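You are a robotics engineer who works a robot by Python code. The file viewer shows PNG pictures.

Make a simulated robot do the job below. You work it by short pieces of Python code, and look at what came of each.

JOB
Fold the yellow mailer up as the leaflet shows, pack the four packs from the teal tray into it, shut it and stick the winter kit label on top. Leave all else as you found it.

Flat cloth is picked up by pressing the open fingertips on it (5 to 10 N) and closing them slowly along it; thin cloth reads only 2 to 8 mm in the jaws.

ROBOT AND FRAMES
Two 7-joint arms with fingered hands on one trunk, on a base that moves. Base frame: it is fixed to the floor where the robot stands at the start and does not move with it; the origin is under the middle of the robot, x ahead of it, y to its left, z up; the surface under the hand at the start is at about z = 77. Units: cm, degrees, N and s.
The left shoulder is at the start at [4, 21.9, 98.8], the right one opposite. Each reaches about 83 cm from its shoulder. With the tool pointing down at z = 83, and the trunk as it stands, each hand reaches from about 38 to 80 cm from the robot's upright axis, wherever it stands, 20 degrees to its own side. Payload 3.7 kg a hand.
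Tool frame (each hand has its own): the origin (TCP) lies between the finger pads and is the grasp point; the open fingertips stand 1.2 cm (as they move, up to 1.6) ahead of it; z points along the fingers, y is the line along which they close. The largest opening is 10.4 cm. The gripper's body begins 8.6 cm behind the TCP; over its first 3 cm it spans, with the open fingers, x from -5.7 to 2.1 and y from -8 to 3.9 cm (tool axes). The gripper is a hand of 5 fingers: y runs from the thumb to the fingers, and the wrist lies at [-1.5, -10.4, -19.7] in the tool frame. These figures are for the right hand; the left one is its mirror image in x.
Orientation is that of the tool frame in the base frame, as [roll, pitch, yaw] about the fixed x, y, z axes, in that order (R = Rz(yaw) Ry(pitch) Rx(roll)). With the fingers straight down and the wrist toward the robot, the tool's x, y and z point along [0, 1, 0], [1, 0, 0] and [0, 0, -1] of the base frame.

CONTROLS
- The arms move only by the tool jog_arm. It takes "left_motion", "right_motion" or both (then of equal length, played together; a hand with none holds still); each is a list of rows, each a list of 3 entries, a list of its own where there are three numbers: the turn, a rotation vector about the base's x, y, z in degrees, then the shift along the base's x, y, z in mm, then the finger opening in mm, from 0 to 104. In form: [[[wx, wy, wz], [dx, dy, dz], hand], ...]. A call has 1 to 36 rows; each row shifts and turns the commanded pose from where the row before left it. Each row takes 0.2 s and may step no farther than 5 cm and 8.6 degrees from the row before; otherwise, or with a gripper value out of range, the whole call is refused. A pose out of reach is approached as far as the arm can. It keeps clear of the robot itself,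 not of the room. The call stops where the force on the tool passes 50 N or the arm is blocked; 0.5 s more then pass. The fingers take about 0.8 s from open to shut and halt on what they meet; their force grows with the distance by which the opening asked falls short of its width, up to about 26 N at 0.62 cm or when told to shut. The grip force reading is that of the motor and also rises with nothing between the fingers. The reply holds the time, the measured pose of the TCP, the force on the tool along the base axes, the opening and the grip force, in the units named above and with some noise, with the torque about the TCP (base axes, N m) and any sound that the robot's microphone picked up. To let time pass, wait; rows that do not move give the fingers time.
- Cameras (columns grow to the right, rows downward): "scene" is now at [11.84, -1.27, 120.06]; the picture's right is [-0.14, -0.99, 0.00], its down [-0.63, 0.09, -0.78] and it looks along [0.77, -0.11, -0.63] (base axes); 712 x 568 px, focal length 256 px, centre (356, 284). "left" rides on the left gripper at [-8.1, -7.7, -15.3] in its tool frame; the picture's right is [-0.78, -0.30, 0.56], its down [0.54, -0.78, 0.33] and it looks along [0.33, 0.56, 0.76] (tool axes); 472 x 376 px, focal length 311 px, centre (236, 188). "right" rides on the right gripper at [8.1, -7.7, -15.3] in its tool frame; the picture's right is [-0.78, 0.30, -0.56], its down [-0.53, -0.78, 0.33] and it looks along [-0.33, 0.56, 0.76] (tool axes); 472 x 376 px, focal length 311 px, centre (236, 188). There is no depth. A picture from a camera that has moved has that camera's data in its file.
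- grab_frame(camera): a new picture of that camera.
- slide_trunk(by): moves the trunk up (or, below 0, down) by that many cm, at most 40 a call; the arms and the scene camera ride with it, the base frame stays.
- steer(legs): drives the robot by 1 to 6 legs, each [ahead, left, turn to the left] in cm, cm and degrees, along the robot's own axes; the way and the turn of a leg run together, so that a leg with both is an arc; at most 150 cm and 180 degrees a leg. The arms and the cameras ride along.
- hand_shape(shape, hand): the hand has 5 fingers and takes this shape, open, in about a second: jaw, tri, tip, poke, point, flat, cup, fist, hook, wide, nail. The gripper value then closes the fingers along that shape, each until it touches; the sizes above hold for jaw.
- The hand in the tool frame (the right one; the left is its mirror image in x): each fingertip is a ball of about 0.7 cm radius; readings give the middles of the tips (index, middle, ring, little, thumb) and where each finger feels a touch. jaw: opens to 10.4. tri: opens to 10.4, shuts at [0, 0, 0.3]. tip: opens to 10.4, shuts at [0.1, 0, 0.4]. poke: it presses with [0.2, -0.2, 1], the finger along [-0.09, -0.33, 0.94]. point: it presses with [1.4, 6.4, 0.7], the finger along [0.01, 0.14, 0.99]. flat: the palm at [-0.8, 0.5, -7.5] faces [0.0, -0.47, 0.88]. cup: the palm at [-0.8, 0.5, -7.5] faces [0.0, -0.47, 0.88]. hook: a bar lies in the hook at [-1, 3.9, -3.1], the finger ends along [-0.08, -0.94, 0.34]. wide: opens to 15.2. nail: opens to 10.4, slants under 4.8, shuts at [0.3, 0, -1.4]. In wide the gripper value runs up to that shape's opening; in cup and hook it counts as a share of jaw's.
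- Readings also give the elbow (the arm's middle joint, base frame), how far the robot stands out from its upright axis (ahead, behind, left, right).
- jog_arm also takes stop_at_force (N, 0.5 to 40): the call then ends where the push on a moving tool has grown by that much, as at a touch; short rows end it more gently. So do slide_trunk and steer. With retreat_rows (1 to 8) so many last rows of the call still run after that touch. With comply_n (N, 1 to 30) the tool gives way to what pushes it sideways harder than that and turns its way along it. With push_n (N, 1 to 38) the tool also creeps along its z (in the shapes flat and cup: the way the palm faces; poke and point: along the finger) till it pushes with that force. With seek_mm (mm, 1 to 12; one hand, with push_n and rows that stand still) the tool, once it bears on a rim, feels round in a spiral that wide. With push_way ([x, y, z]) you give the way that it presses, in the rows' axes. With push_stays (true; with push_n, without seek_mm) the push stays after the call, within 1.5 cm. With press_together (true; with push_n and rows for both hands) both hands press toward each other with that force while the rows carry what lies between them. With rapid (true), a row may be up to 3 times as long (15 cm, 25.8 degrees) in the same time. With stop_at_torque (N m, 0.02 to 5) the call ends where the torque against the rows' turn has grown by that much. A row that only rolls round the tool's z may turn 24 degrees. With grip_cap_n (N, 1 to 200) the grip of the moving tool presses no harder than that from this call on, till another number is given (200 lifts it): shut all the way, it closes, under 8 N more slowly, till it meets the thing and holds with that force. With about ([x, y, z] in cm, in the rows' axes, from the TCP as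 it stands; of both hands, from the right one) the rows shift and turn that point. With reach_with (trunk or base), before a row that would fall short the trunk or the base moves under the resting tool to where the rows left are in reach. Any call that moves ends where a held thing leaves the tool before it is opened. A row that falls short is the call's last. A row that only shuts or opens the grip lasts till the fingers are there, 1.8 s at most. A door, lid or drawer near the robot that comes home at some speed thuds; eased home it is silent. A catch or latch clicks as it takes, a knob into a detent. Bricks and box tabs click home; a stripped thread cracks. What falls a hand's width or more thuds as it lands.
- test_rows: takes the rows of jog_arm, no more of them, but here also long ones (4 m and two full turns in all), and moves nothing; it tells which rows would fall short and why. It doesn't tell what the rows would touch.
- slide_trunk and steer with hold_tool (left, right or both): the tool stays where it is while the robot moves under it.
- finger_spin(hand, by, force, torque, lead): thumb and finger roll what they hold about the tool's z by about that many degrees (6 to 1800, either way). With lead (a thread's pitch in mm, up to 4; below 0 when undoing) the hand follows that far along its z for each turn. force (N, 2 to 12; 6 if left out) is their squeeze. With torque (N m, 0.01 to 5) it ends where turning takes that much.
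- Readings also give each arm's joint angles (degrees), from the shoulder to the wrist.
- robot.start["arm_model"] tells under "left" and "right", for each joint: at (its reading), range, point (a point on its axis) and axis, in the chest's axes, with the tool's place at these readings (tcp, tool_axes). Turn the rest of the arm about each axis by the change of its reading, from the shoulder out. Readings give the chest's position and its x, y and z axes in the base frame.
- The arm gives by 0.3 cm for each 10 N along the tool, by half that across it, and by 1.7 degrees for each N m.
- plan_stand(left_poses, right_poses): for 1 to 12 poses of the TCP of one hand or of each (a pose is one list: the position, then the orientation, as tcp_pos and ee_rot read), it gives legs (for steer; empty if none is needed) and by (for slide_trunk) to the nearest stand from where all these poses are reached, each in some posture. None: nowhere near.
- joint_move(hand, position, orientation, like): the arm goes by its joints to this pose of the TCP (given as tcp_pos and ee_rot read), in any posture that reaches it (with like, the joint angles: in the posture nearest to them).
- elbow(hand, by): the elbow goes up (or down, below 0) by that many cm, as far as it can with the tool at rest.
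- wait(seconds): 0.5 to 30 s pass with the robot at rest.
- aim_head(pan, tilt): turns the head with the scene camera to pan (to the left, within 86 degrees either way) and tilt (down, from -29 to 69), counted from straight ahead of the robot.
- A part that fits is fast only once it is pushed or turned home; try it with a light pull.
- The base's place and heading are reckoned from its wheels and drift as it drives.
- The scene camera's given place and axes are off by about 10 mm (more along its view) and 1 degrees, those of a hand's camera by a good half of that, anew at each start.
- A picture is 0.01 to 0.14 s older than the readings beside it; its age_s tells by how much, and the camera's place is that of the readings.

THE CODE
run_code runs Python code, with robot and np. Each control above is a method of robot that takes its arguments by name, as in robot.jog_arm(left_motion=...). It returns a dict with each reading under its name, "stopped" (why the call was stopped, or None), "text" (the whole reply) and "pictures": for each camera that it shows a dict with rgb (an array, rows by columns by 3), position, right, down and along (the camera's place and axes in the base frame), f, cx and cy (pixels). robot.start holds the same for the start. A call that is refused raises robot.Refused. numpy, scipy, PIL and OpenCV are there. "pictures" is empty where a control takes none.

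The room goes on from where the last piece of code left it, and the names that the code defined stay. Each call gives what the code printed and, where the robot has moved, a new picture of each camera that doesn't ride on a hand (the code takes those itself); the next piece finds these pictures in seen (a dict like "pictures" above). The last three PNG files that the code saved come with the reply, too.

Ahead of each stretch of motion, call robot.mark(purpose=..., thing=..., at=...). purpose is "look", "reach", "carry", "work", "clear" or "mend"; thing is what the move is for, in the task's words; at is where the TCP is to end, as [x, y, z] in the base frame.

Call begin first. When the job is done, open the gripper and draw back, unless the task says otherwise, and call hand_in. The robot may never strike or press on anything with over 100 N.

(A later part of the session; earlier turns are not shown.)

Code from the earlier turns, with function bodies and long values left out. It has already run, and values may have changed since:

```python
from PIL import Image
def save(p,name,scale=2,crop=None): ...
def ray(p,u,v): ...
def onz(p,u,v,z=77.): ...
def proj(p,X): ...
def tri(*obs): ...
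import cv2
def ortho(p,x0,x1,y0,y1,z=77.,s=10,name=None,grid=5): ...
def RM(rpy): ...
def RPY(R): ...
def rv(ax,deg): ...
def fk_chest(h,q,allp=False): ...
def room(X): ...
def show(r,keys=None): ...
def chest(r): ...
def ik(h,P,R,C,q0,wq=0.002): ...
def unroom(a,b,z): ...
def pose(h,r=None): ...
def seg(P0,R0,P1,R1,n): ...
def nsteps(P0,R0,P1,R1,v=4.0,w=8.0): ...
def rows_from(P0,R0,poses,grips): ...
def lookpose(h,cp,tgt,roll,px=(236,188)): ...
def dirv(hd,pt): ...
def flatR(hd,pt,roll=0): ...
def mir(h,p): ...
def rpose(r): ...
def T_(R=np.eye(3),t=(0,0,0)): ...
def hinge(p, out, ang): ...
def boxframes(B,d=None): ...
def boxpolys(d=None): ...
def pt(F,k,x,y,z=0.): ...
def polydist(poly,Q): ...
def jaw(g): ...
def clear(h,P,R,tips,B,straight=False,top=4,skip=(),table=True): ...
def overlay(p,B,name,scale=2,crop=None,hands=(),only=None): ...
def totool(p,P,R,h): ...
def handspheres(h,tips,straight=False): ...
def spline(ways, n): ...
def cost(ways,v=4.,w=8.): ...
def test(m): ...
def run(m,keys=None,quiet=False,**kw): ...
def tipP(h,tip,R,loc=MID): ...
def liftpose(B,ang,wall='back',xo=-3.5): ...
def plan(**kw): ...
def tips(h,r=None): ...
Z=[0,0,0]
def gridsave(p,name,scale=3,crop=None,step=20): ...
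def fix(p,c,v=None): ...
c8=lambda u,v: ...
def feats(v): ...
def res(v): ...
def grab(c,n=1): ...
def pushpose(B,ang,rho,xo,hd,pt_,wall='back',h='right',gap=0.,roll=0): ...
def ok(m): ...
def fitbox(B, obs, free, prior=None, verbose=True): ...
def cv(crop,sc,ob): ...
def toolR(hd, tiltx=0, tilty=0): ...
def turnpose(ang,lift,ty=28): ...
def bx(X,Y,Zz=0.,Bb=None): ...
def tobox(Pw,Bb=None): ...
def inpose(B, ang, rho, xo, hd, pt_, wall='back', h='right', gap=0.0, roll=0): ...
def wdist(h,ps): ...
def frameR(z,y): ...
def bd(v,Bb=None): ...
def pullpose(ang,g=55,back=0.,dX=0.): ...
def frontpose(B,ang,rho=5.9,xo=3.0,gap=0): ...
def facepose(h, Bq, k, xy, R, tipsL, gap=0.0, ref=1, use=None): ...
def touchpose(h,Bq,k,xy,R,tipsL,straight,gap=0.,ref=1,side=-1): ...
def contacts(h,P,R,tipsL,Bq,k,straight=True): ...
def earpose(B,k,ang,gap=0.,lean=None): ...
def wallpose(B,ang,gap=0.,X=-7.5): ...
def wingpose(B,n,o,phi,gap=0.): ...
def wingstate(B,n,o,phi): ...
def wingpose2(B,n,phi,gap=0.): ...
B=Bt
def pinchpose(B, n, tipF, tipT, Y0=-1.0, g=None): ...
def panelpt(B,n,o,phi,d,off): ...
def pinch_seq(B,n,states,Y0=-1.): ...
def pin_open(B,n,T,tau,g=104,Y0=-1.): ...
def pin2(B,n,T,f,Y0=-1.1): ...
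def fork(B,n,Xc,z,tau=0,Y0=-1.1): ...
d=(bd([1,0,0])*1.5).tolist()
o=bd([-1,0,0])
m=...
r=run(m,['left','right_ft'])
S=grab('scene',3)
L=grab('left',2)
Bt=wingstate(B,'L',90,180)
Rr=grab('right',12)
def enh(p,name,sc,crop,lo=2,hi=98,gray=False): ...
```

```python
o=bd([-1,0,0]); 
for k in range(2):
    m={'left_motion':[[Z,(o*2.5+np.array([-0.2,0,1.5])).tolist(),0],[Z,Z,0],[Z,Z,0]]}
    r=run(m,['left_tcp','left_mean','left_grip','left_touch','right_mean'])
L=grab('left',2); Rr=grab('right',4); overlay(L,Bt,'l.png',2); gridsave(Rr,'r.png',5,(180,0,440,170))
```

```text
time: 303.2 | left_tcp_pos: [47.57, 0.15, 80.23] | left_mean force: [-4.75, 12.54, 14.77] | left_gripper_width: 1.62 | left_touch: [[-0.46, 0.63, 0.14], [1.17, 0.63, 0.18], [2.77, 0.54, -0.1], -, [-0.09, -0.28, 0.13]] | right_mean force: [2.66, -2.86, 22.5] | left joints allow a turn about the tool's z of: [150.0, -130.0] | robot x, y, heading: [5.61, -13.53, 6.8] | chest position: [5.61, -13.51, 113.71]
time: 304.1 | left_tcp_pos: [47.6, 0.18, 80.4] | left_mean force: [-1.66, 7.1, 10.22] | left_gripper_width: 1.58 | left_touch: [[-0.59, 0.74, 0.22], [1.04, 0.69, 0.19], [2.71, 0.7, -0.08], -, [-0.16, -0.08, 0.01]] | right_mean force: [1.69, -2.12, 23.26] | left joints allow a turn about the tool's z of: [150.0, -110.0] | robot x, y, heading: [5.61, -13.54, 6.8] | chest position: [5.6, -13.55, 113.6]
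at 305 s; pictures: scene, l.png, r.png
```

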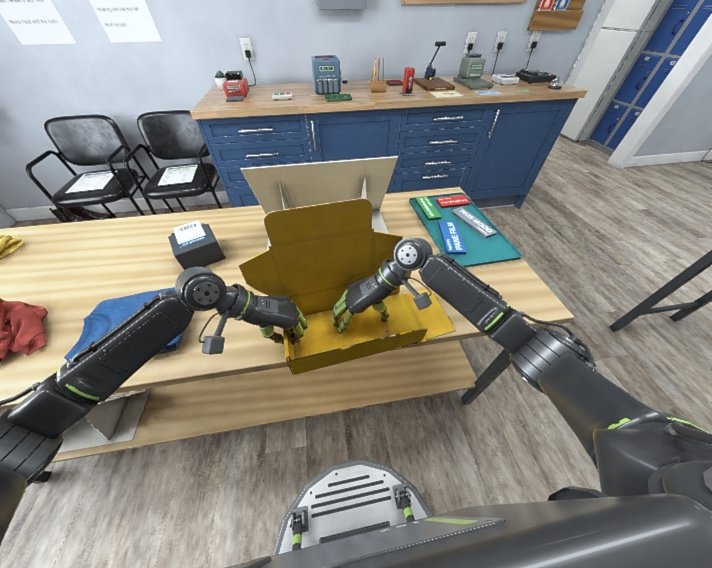

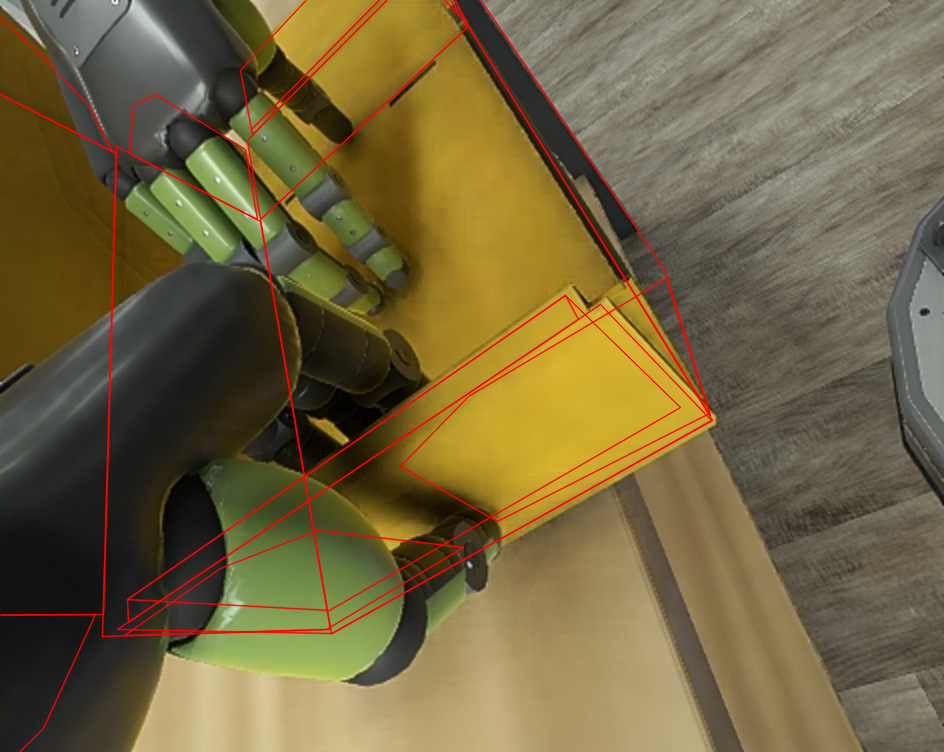

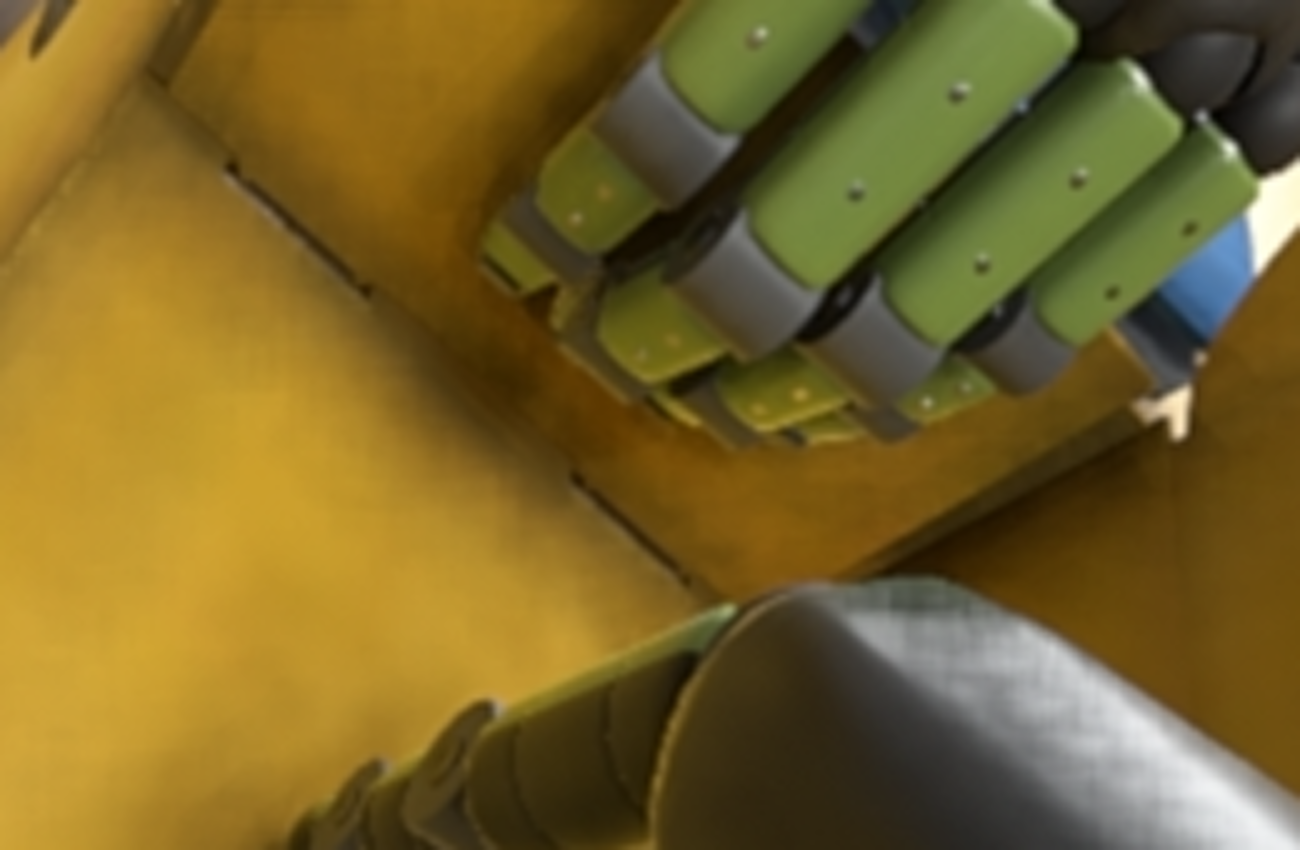

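```python
for k in range(2):
    m={'left_motion':[[Z,(o*2.5+np.array([0,0,1.0])).tolist(),0],[Z,Z,0],[Z,Z,0]]}
    r=run(m,['left_tcp','left_mean','left_grip','left_touch','right_mean'])
L=grab('left',2); Rr=grab('right',4); overlay(L,Bt,'l.png',2); gridsave(Rr,'r.png',5,(180,0,440,170))
```

```text
time: 307.7 | left_tcp_pos: [47.57, 0.23, 80.41] | left_mean force: [-0.51, 2.57, 7.1] | left_gripper_width: 1.6 | left_touch: [[-0.49, 0.71, 0.23], [1.02, 0.7, 0.21], [2.77, 0.72, -0.01], -, [-0.11, -0.2, -0.07]] | right_mean force: [0.59, -1.27, 23.43] | left joints allow a turn about the tool's z of: [150.0, -130.0] | robot x, y, heading: [5.61, -13.54, 6.8] | chest position: [5.63, -13.6, 113.6]
time: 308.6 | left_tcp_pos: [47.64, 0.38, 80.43] | left_mean force: [-0.27, 0.15, 5.44] | left_gripper_width: 1.23 | left_touch: [[-0.61, 0.75, 0.31], [1.06, 0.84, 0.29], [2.74, 0.78, -0.06], -, [-0.14, -0.06, 0.11]] | right_mean force: [0.52, -1.11, 21.97] | left joints allow a turn about the tool's z of: [150.0, -110.0] | robot x, y, heading: [5.61, -13.53, 6.8] | chest position: [5.76, -13.71, 113.67]
at 309 s; pictures: scene, l.png, r.png
```

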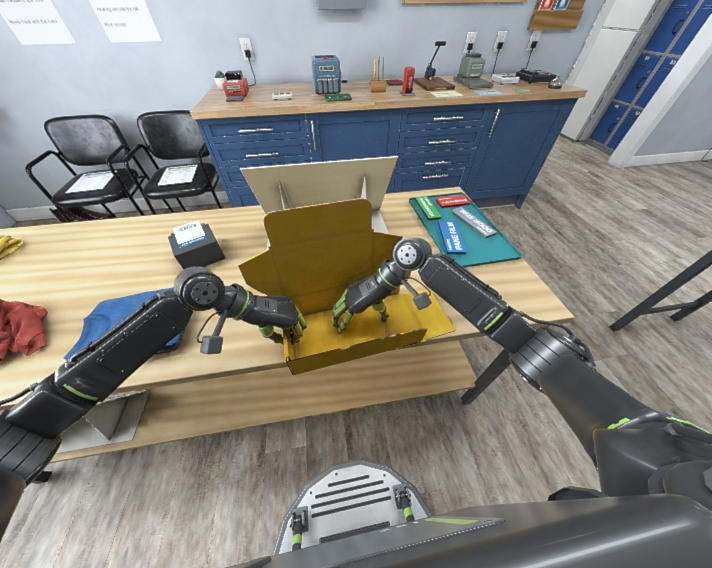

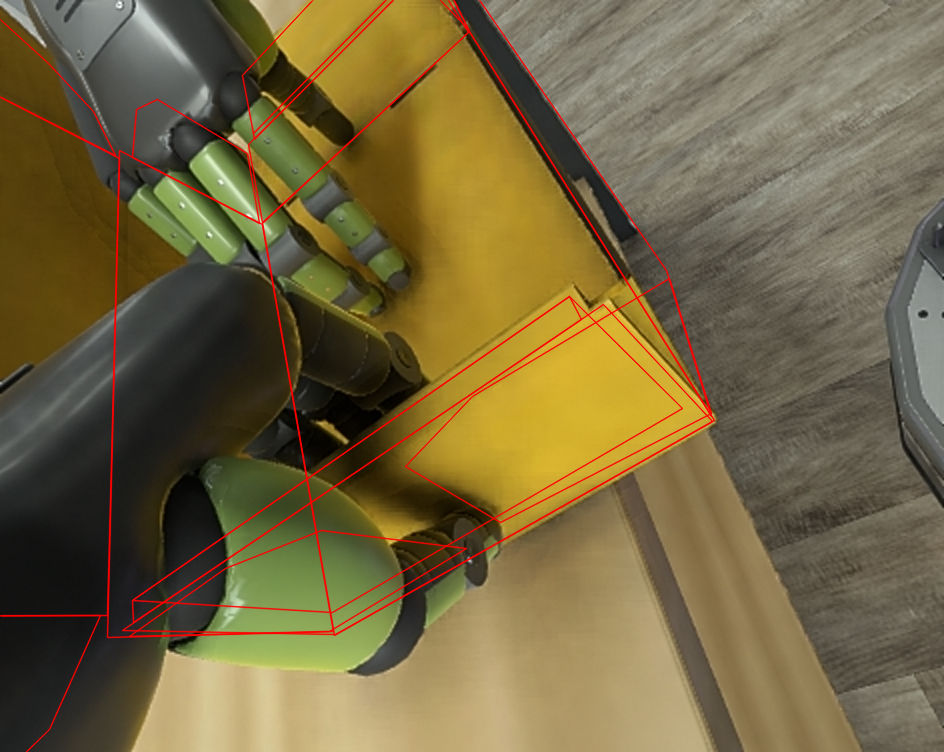

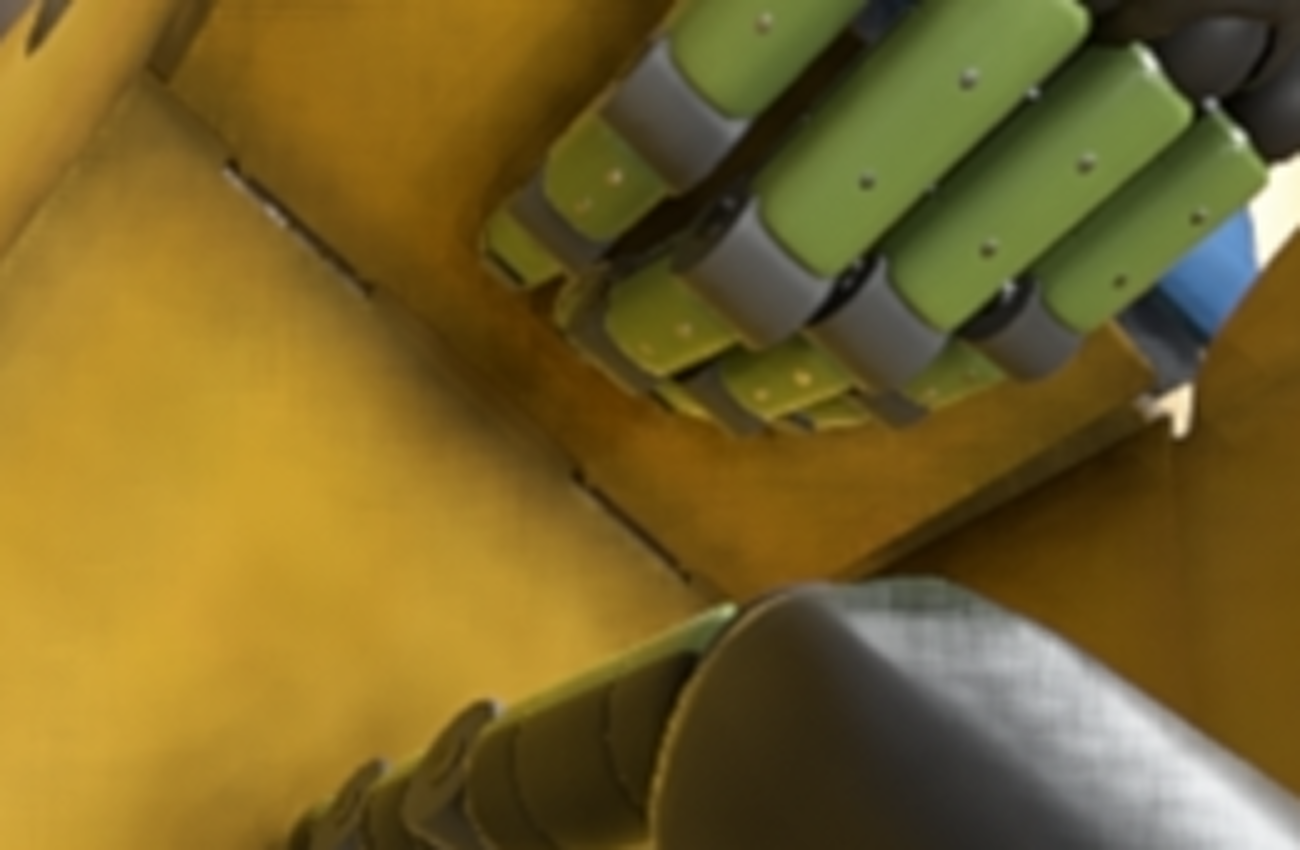

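```python
m={'left_motion':[[Z,(-o*2+np.array([0,0,1.5])).tolist(),18],[Z,(-o*2).tolist(),22],[Z,Z,22]]}
r=run(m,['left_tcp','left_mean','left_grip','left_touch','left_finger','right_mean'])
L=grab('left',2); Rr=grab('right',4); overlay(L,Bt,'l.png',2); gridsave(Rr,'r.png',5,(180,0,440,170))
```

```text
time: 313.1 | left_tcp_pos: [47.47, 0.14, 80.38] | left_gripper_width: 2.27 | left_finger_force: 0.1 | left_touch: [[-0.47, 0.99, 0.24], [0.95, 1.09, 0.37], -, -, -] | left joints allow a turn about the tool's z of: [150.0, -110.0] | robot x, y, heading: [5.61, -13.53, 6.8] | chest position: [5.81, -13.72, 113.67]
at 314 s; pictures: scene, l.png, r.png
```

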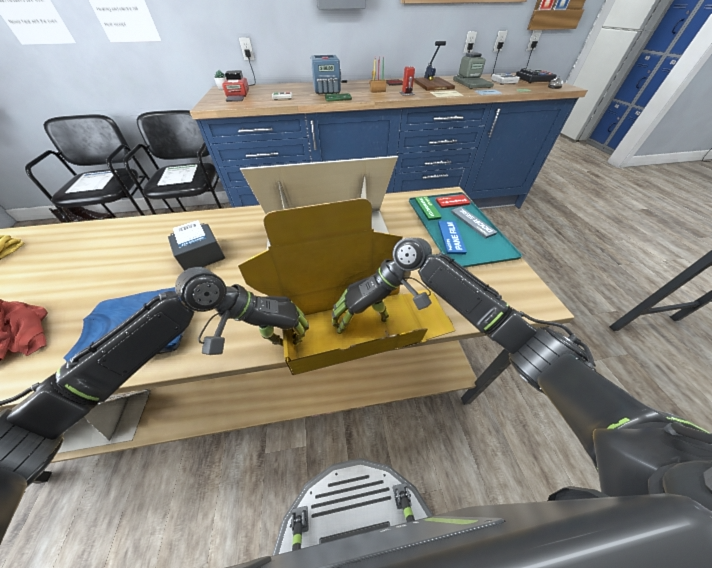

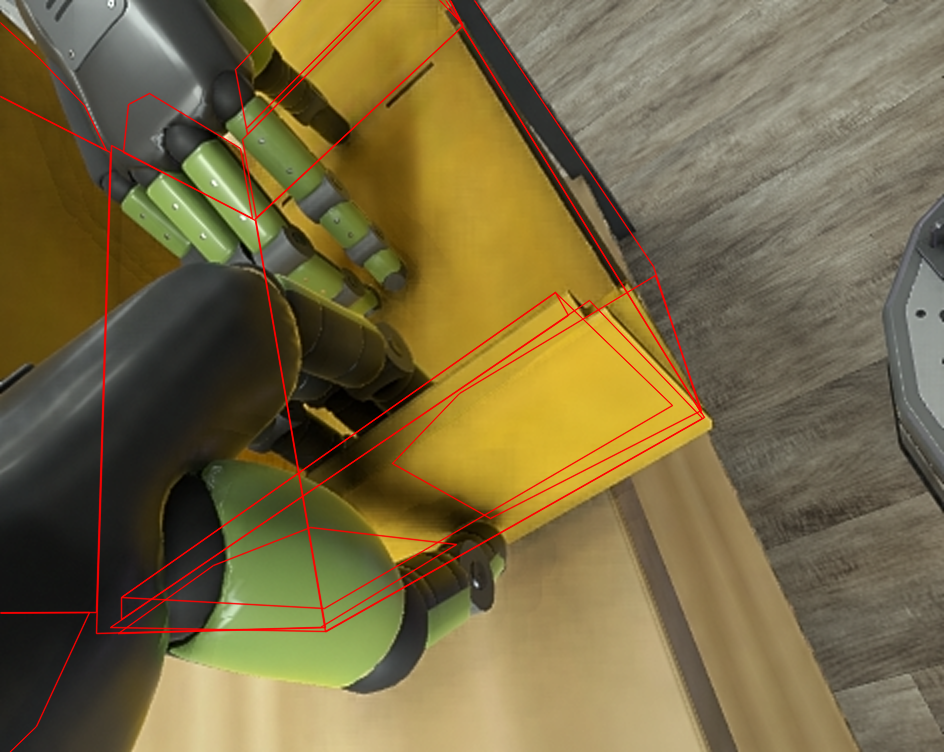

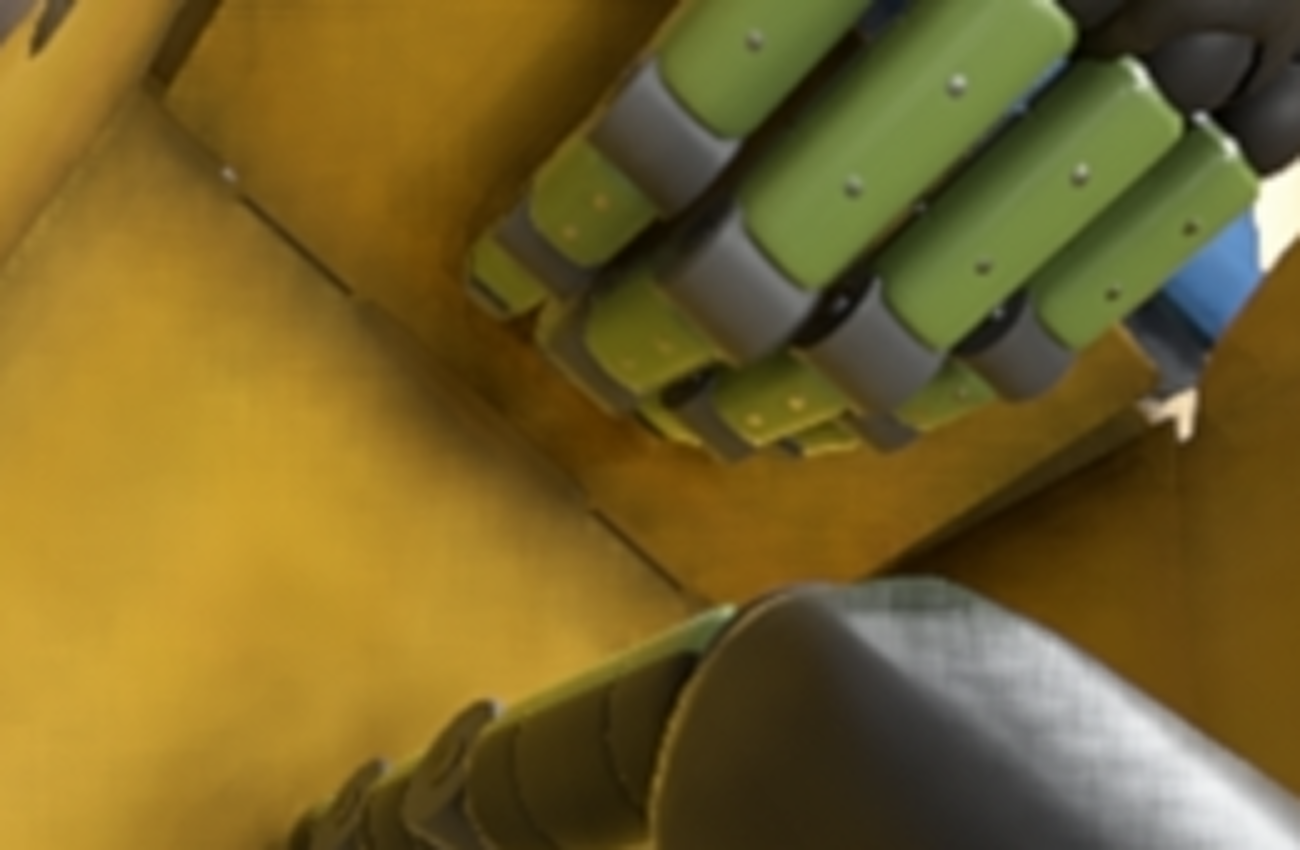

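```python
L=grab('left',12)
cr=(265,125,335,185); sc=16
im=cv2.resize(np.asarray(L['rgb'])[cr[1]:cr[3],cr[0]:cr[2]],None,fx=sc,fy=sc,interpolation=cv2.INTER_CUBIC)
Image.fromarray(im).save('l.png'); enh(L,'l2.png',sc,cr,lo=8,hi=99.5,gray=True)
F=boxframes(wingstate(B,'L',90,178))
c=pt(F,'outL',-7.25,8.05); print(tobox(L['position']))
for nm,v in (('X',[1,0,0]),('Y',[0,1,0]),('Z',[0,0,1])): print(nm,((proj(L,c+bd(v)*0.5)-proj(L,c))*2*sc).round())
print((proj(L,c)-cr[:2])*sc)
```

```text
[-18.89  -9.17  17.89]
X [-156. -295.]
Y [-340.  231.]
Z [-186. -173.]
[301.03 520.52]
at 317 s; pictures: l.png, l2.png
```

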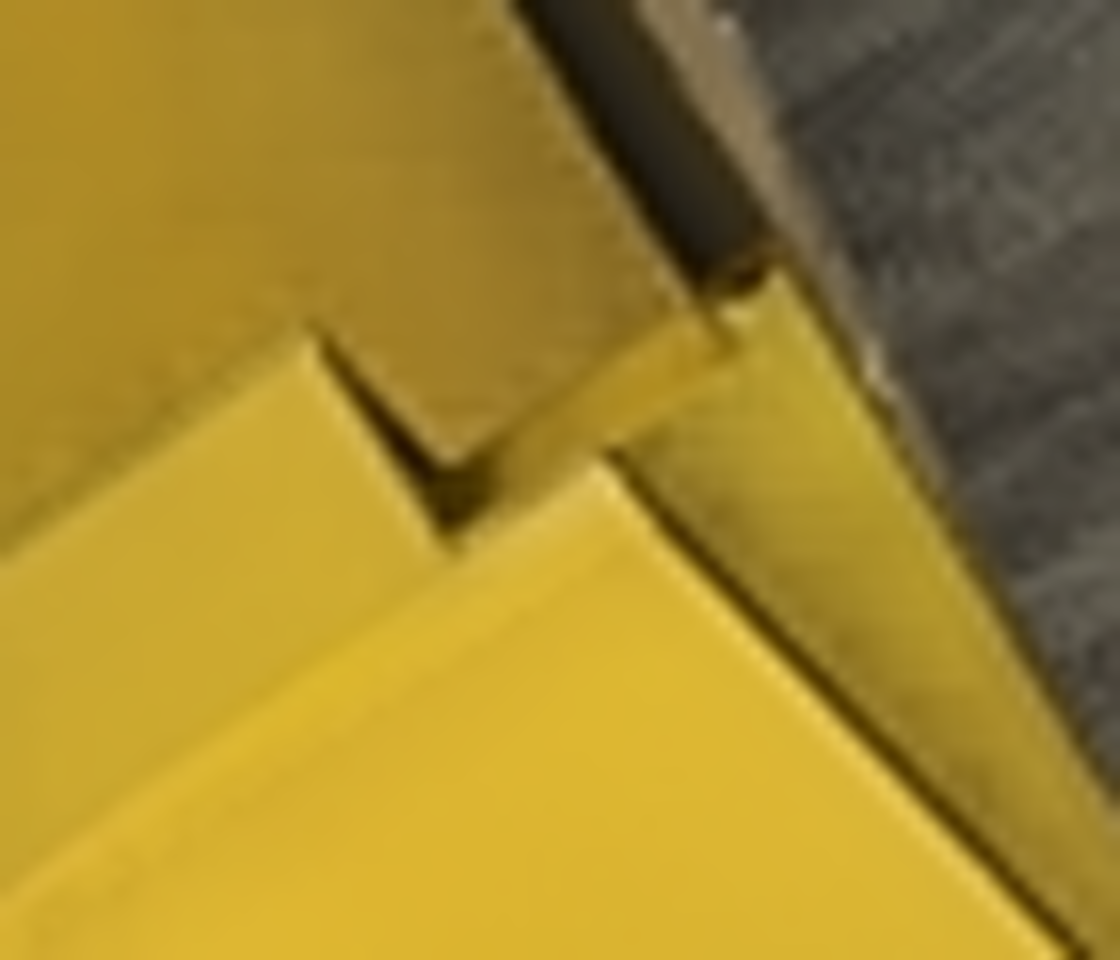

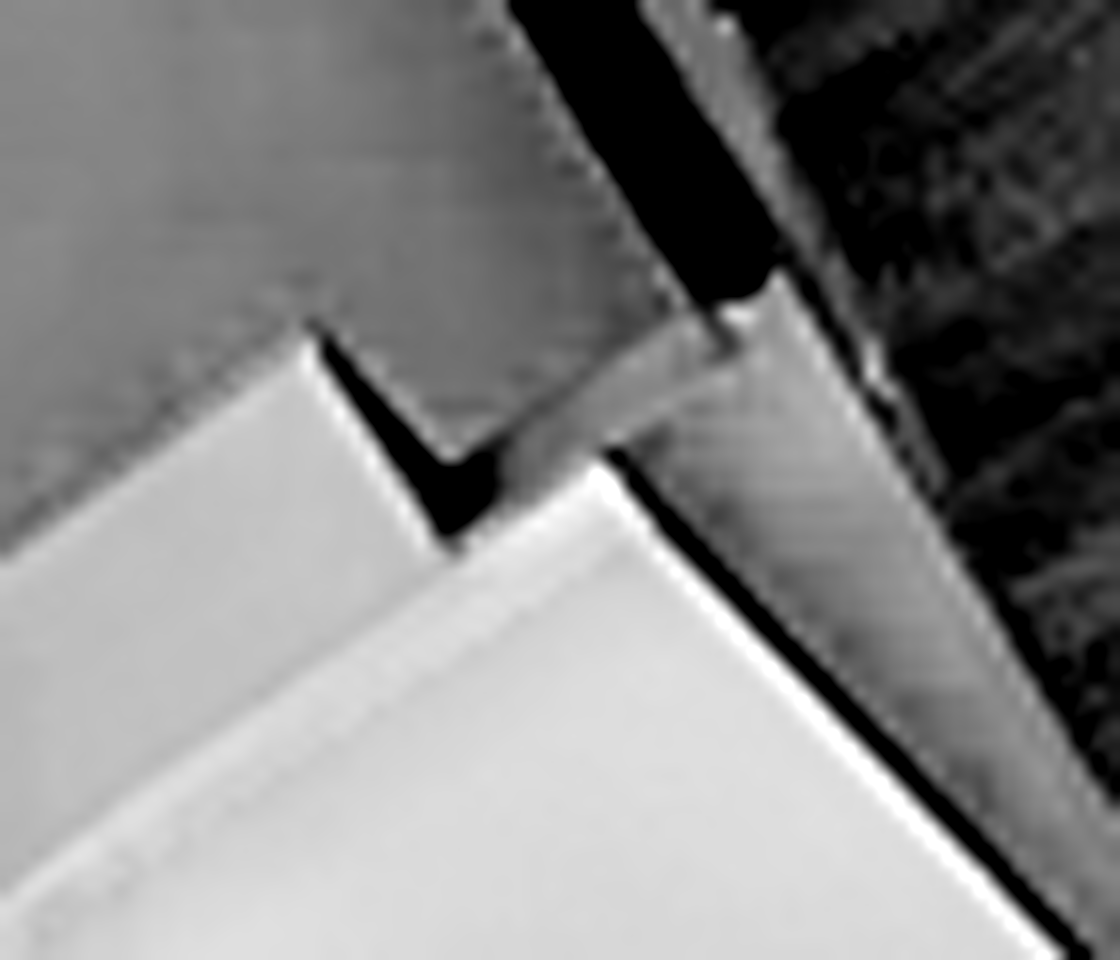

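```python
def hh(PL,RL,tL,PR,RR,tR,top=3,sL=False,sR=False):
    c1,r1,n1=handspheres('left',tL,sL); c2,r2,n2=handspheres('right',tR,sR)
    D=np.linalg.norm((c1@RL.T+PL)[:,None]-(c2@RR.T+PR)[None],axis=2)-r1[:,None]-r2[None]
    idx=np.dstack(np.unravel_index(np.argsort(D,axis=None)[:top],D.shape))[0]
    return [(round(float(D[i,j]),1),n1[i],n2[j]) for i,j in idx]
Bw=dict(B,outL=89,spL=60,inL=119,front=86,back=85)
def presspose(B,n,z,Y=-4.4,tau=6,g=104,X=11.4):
    # the other hand, fingers toward the lid, index and middle astride the ridge of wall n
    h='left' if n=='R' else 'right'; s=1 if n=='R' else -1
    R=toolR(B['yaw']+90,tau); J=mir(h,jaw(g)); return bx(s*X,Y,z,B)-R@((J[0]+J[1])/2),R
P0,R0=pose('right'); PL,RL=pose('left')
way=[(P0+[0,0,3.5],R0),(bx(4.5,-1.5,11),toolR(B['yaw']+165,2)),(bx(-4,-8,12.3),toolR(B['yaw']+115,5)),presspose(B,'L',10.6)]
m,ps=plan(right=way[1:],gr=104,start={'right':way[0]})
for P,R in ps['right']+[presspose(B,'L',8.6)]: print(tobox(P).round(1),clear('right',P,R,jaw(104),Bw,top=2),hh(PL,RL,jaw(8),P,R,jaw(104),top=2))
print(wdist('right',ps['right']))
mm={'right_motion':[[Z,[0,0,35],104]]+m['right_motion']}; print(ok(mm),len(mm['right_motion']))
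```

```text
[ 5.3 -0.5  8.6] [(3.5, 'lid', 'littip'), (4.1, 'back', 'littip')] [(5.7, 'mid', 'idxtip'), (5.8, 'mid', 'idxtip')]
[ 4.5 -1.5 11. ] [(4.0, 'lid', 'littip'), (5.3, 'front', 'thtip')] [(5.7, 'mid', 'idxtip'), (5.9, 'mid', 'idxtip')]
[ 3.6 -2.5 11.4] [(4.1, 'front', 'thtip'), (4.6, 'lid', 'littip')] [(5.3, 'mid', 'idxtip'), (5.3, 'mid', 'idxtip')]
[ 2.5 -3.5 11.7] [(3.2, 'front', 'thtip'), (5.1, 'efR', 'thtip')] [(4.7, 'palm', 'idxtip'), (4.7, 'idx', 'idxtip')]
[ 1.3 -4.5 11.9] [(2.9, 'front', 'thtip'), (6.0, 'lid', 'littip')] [(3.9, 'palm', 'idxtip'), (4.1, 'idx', 'idxtip')]
[ 0.  -5.5 12.1] [(3.3, 'front', 'thtip'), (6.8, 'lid', 'littip')] [(3.2, 'palm', 'idxtip'), (3.4, 'idx', 'idxtip')]
[-1.4 -6.5 12.2] [(4.1, 'front', 'thtip'), (6.5, 'inL', 'idxtip')] [(2.5, 'palm', 'idxtip'), (2.9, 'idx', 'idxtip')]
[-2.9 -7.4 12.3] [(5.0, 'front', 'thtip'), (5.8, 'inL', 'idxtip')] [(1.8, 'palm', 'idxtip'), (2.4, 'idx', 'idxtip')]
[-4.6 -8.3 12.3] [(5.1, 'inL', 'idxtip'), (5.1, 'spL', 'idxtip')] [(1.2, 'palm', 'idxtip'), (1.8, 'palm', 'idxtip')]
[-6.6 -9.  11.9] [(3.9, 'inL', 'idxtip'), (3.9, 'spL', 'idxtip')] [(0.6, 'palm', 'idxtip'), (0.9, 'palm', 'idxtip')]
[-9.  -9.7 11.2] [(2.5, 'inL', 'idxtip'), (2.5, 'spL', 'idxtip')] [(0.3, 'palm', 'idxtip'), (0.5, 'palm', 'idx')]
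[-11.7 -10.3  10.3] [(1.6, 'inL', 'idxtip'), (1.6, 'spL', 'idxtip')] [(0.2, 'palm', 'mid'), (0.6, 'palm', 'idx')]
[-11.7 -10.3   8.3] [(-0.2, 'outL', 'idxtip'), (-0.2, 'spL', 'idxtip')] [(0.3, 'palm', 'mid'), (0.5, 'palm', 'mid')]
[43. 40. 38. 35. 33. 31. 29. 28. 28. 29. 31. 34.]
True 13
at 319 s; pictures: scene
```

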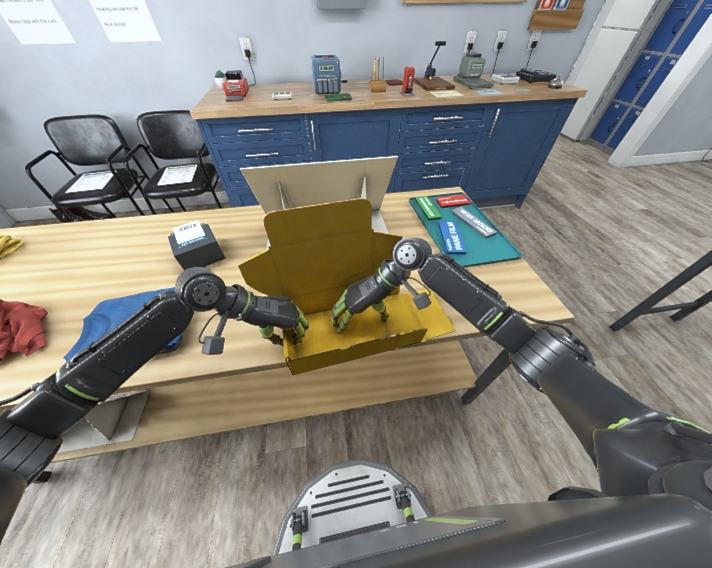

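```python
robot.mark(purpose='work',thing='left side wall: hold the panel against the wall',at=(pose('left')[0]+bd([0.1,1.2,0])).round(1).tolist())
m={'left_motion':[[Z,(bd([0.5,6,0])).tolist(),22],[Z,(bd([0.5,6,0])).tolist(),22],[Z,Z,0],[Z,Z,0],[Z,Z,0],[Z,Z,0]]}
r=run(m,['left_tcp','left_mean','left_grip','left_touch','left_finger','right_mean'],grip_cap_n=8)
print(tobox(tips('left')).round(2))
L=grab('left',2); Rr=grab('right',4); overlay(L,Bt,'l.png',2); gridsave(Rr,'r.png',5,(180,0,440,170))
```

```text
time: 322.3 | left_tcp_pos: [48.67, 0.31, 80.37] | left_mean force: [-0.18, 0.04, -0.18] | left_gripper_width: 1.25 | left_finger_force: 7.9 | left_touch: [[-0.61, 0.61, 0.18], [1.11, 0.56, 0.44], -, -, [0.03, -0.32, 0.27]] | right_mean force: [0.3, -1.09, 23.3] | left joints allow a turn about the tool's z of: [150.0, -110.0] | robot x, y, heading: [5.61, -13.53, 6.9] | chest position: [5.81, -13.66, 113.67]
[[-10.43  -0.38   2.95]
 [-10.55   1.3    2.72]
 [-10.38   2.89   3.04]
 [-10.41   4.36   4.27]
 [-12.57   0.12   2.94]]
at 323 s; pictures: scene, l.png, r.png
```

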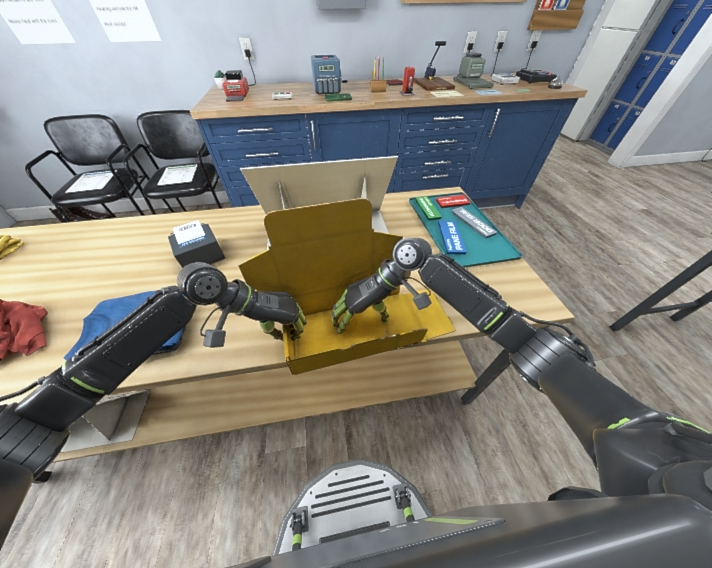

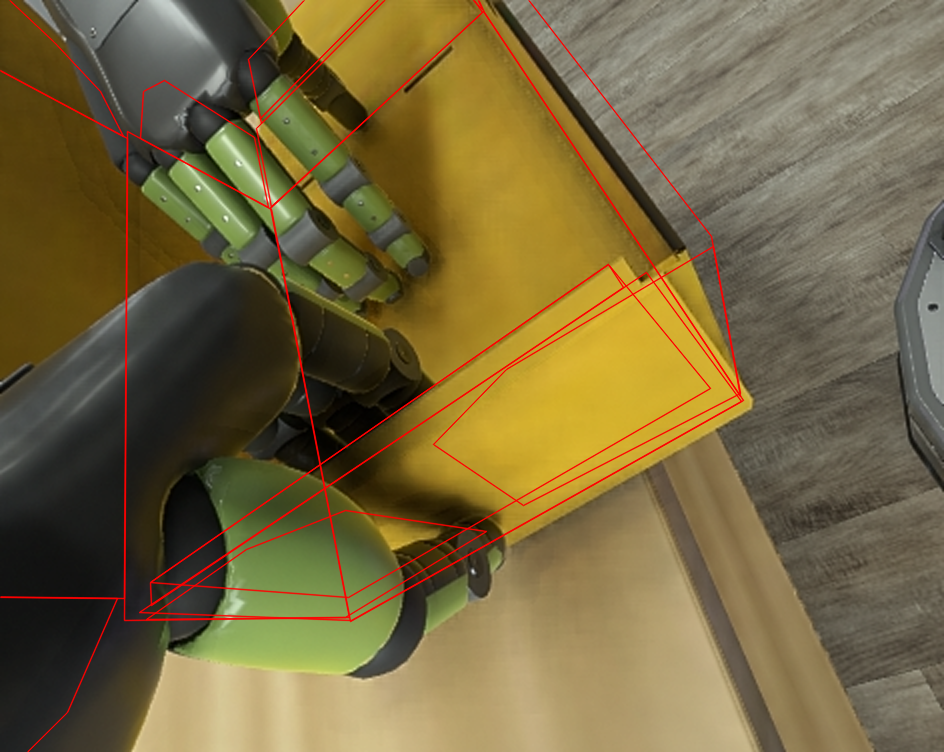

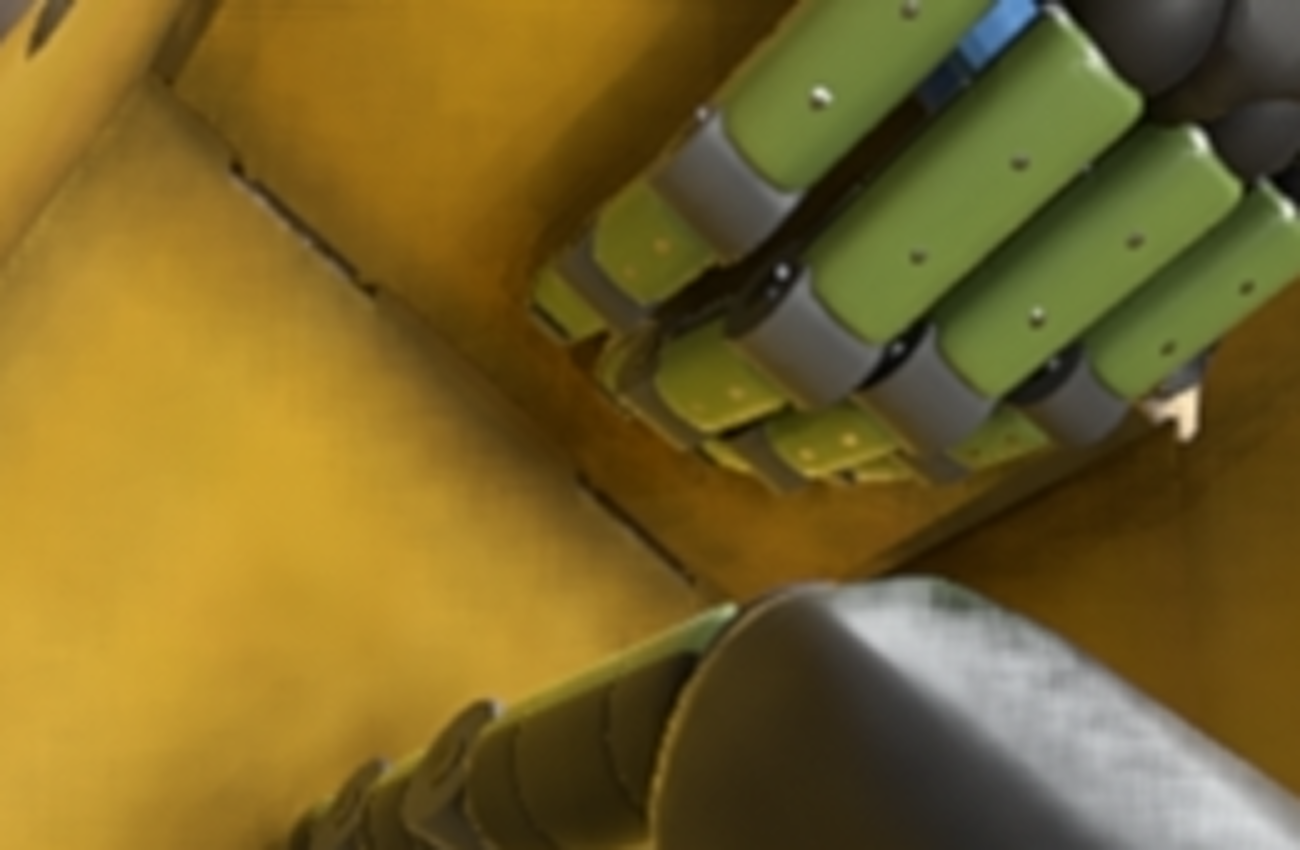

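```python
def presspose(B,n,z,Y=-4.2,tau=6,g=104,X=11.2):
    h='left' if n=='R' else 'right'; s=1 if n=='R' else -1
    R=toolR(B['yaw']+90,tau); J=mir(h,jaw(g)); return bx(s*X,Y,z,B)-R@J[1],R
robot.mark(purpose='reach',thing='top of the left side wall',at=presspose(B,'L',9.9)[0].round(1).tolist())
r=run({'right_motion':[[Z,[0,0,38],104]]},['right_tcp','left_ft'])
PL,RL=pose('left')
way=[(bx(4.5,-1.5,10.8),toolR(B['yaw']+165,2)),(bx(-4,-8.3,12.0),toolR(B['yaw']+115,5)),presspose(B,'L',10.0)]
m,ps=plan(right=way,gr=104)
worst=min((hh(PL,RL,jaw(8),P,R,jaw(104),top=1)[0] for P,R in ps['right'])); w2=min(clear('right',P,R,jaw(104),Bw,top=1)[0] for P,R in ps['right']); print(worst,w2)
if ok(m) and worst[0]>0.5 and w2[0]>0.3:
    r=run(m,['right_tcp','right_ft','left_ft','right_joint'])
    print(tobox(tips('right')).round(2),tobox(tips('left')).round(2))
    S=grab('scene',2); L=grab('left',4); Rr=grab('right',2)
    overlay(S,Bw,'s.png',5,(190,240,450,400)); overlay(L,Bw,'l.png',2); overlay(Rr,Bw,'r.png',2)
```

```text
time: 324.1 | left_ft_force: [0.2, 0.5, 0.8] | right_tcp_pos: [52.63, -17.37, 80.99] | right joints allow a turn about the tool's z of: [130.0, -130.0] | robot x, y, heading: [5.61, -13.54, 6.8] | chest position: [5.95, -13.75, 113.59]
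(1.2, 'palm', 'mid') (0.9, 'inL', 'midtip')
time: 327.4 | left_ft_force: [-0.4, 0.8, 0.1] | right_tcp_pos: [38.46, -1.07, 86.56] | right_ft_force: [-0.4, -0.6, -0.2] | right_joint angles: [60.8, 0.8, -87.8, 119.6, 19.9, -115.2, 94.4] | right joints allow a turn about the tool's z of: [0.0, -270.0] | robot x, y, heading: [5.61, -13.53, 6.8] | chest position: [5.98, -13.56, 113.56]
[[-12.99  -4.37   9.65]
 [-11.33  -4.11   9.53]
 [ -9.59  -4.13   9.84]
 [ -8.06  -4.74  11.78]
 [-12.52 -16.11   8.62]] [[-10.49  -0.4    3.05]
 [-10.6    1.27   2.81]
 [-10.65   2.87   3.08]
 [-10.48   4.33   4.37]
 [-12.68   0.02   3.07]]
at 327 s; pictures: scene, s.png, l.png, r.png
```

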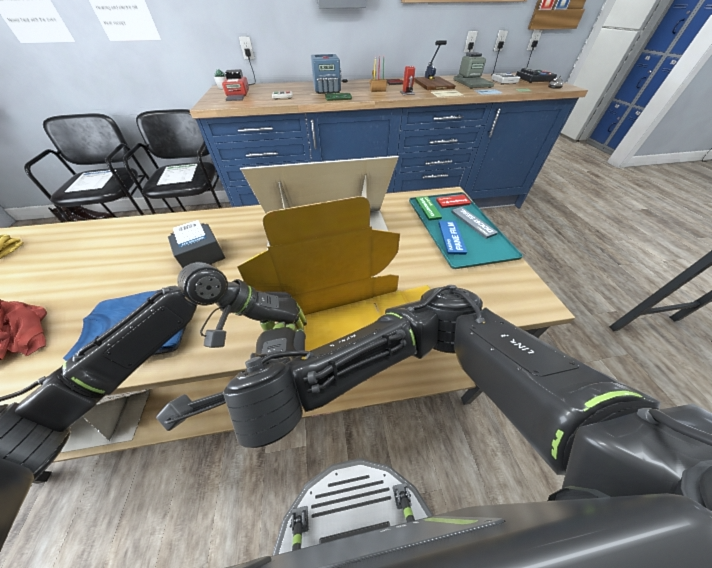

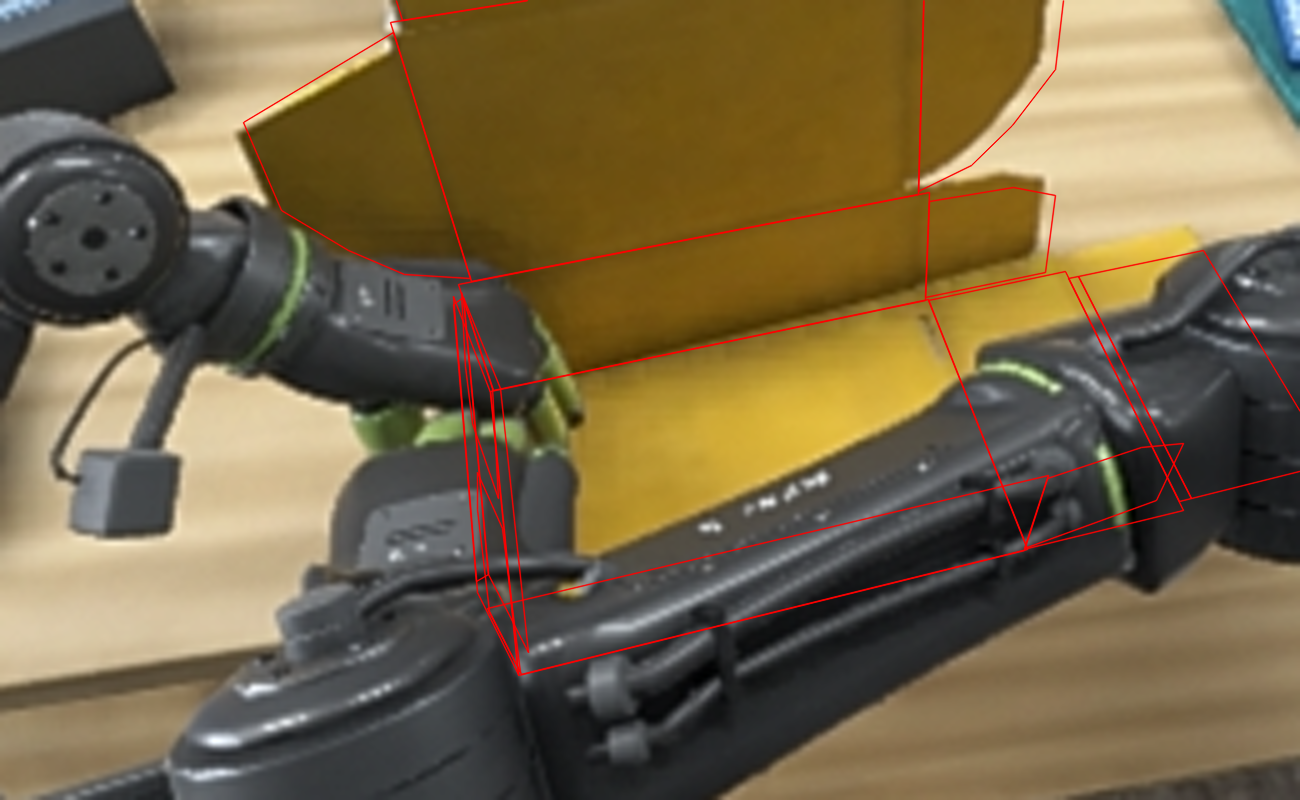

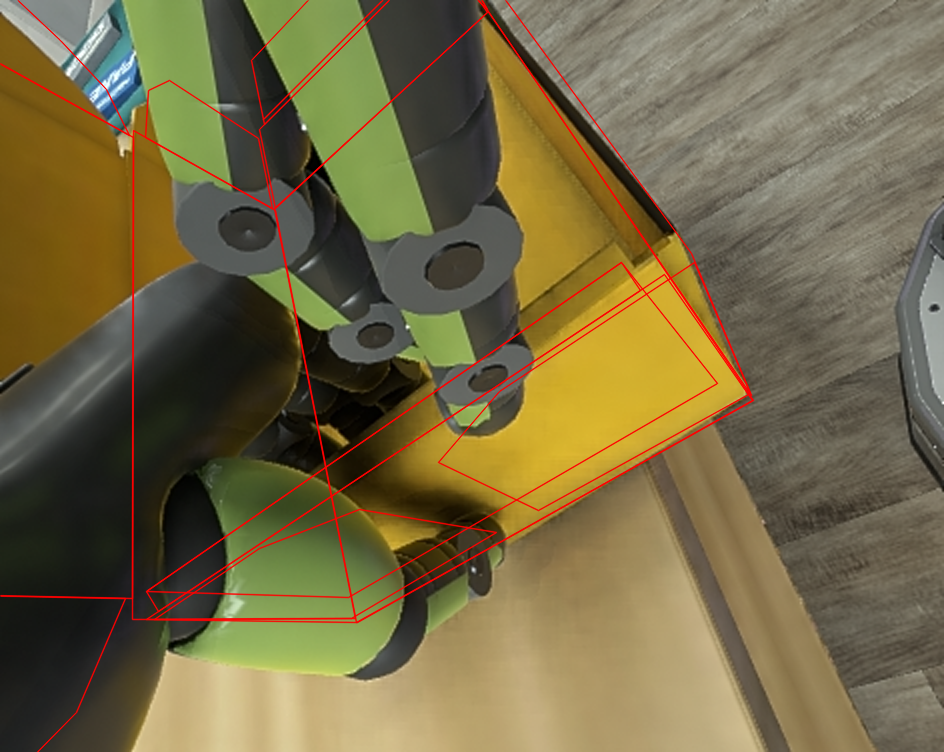

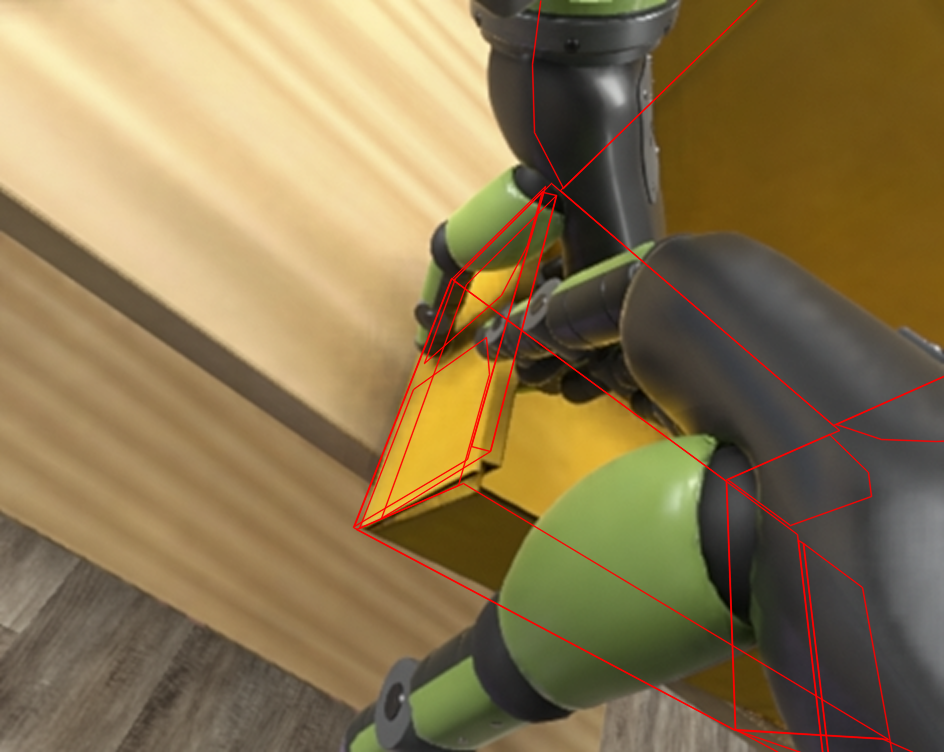

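```python
L=grab('left',8); Rr=grab('right',8)
gridsave(L,'l.png',12,(270,95,360,165)); gridsave(Rr,'r.png',10,(170,160,290,275))
print(r['right_elbow'],tobox(r['right_elbow']))
```

```text
[39.84, -30.06, 98.26] [ 16.29 -14.42  21.01]
at 327 s; pictures: l.png, r.png
```

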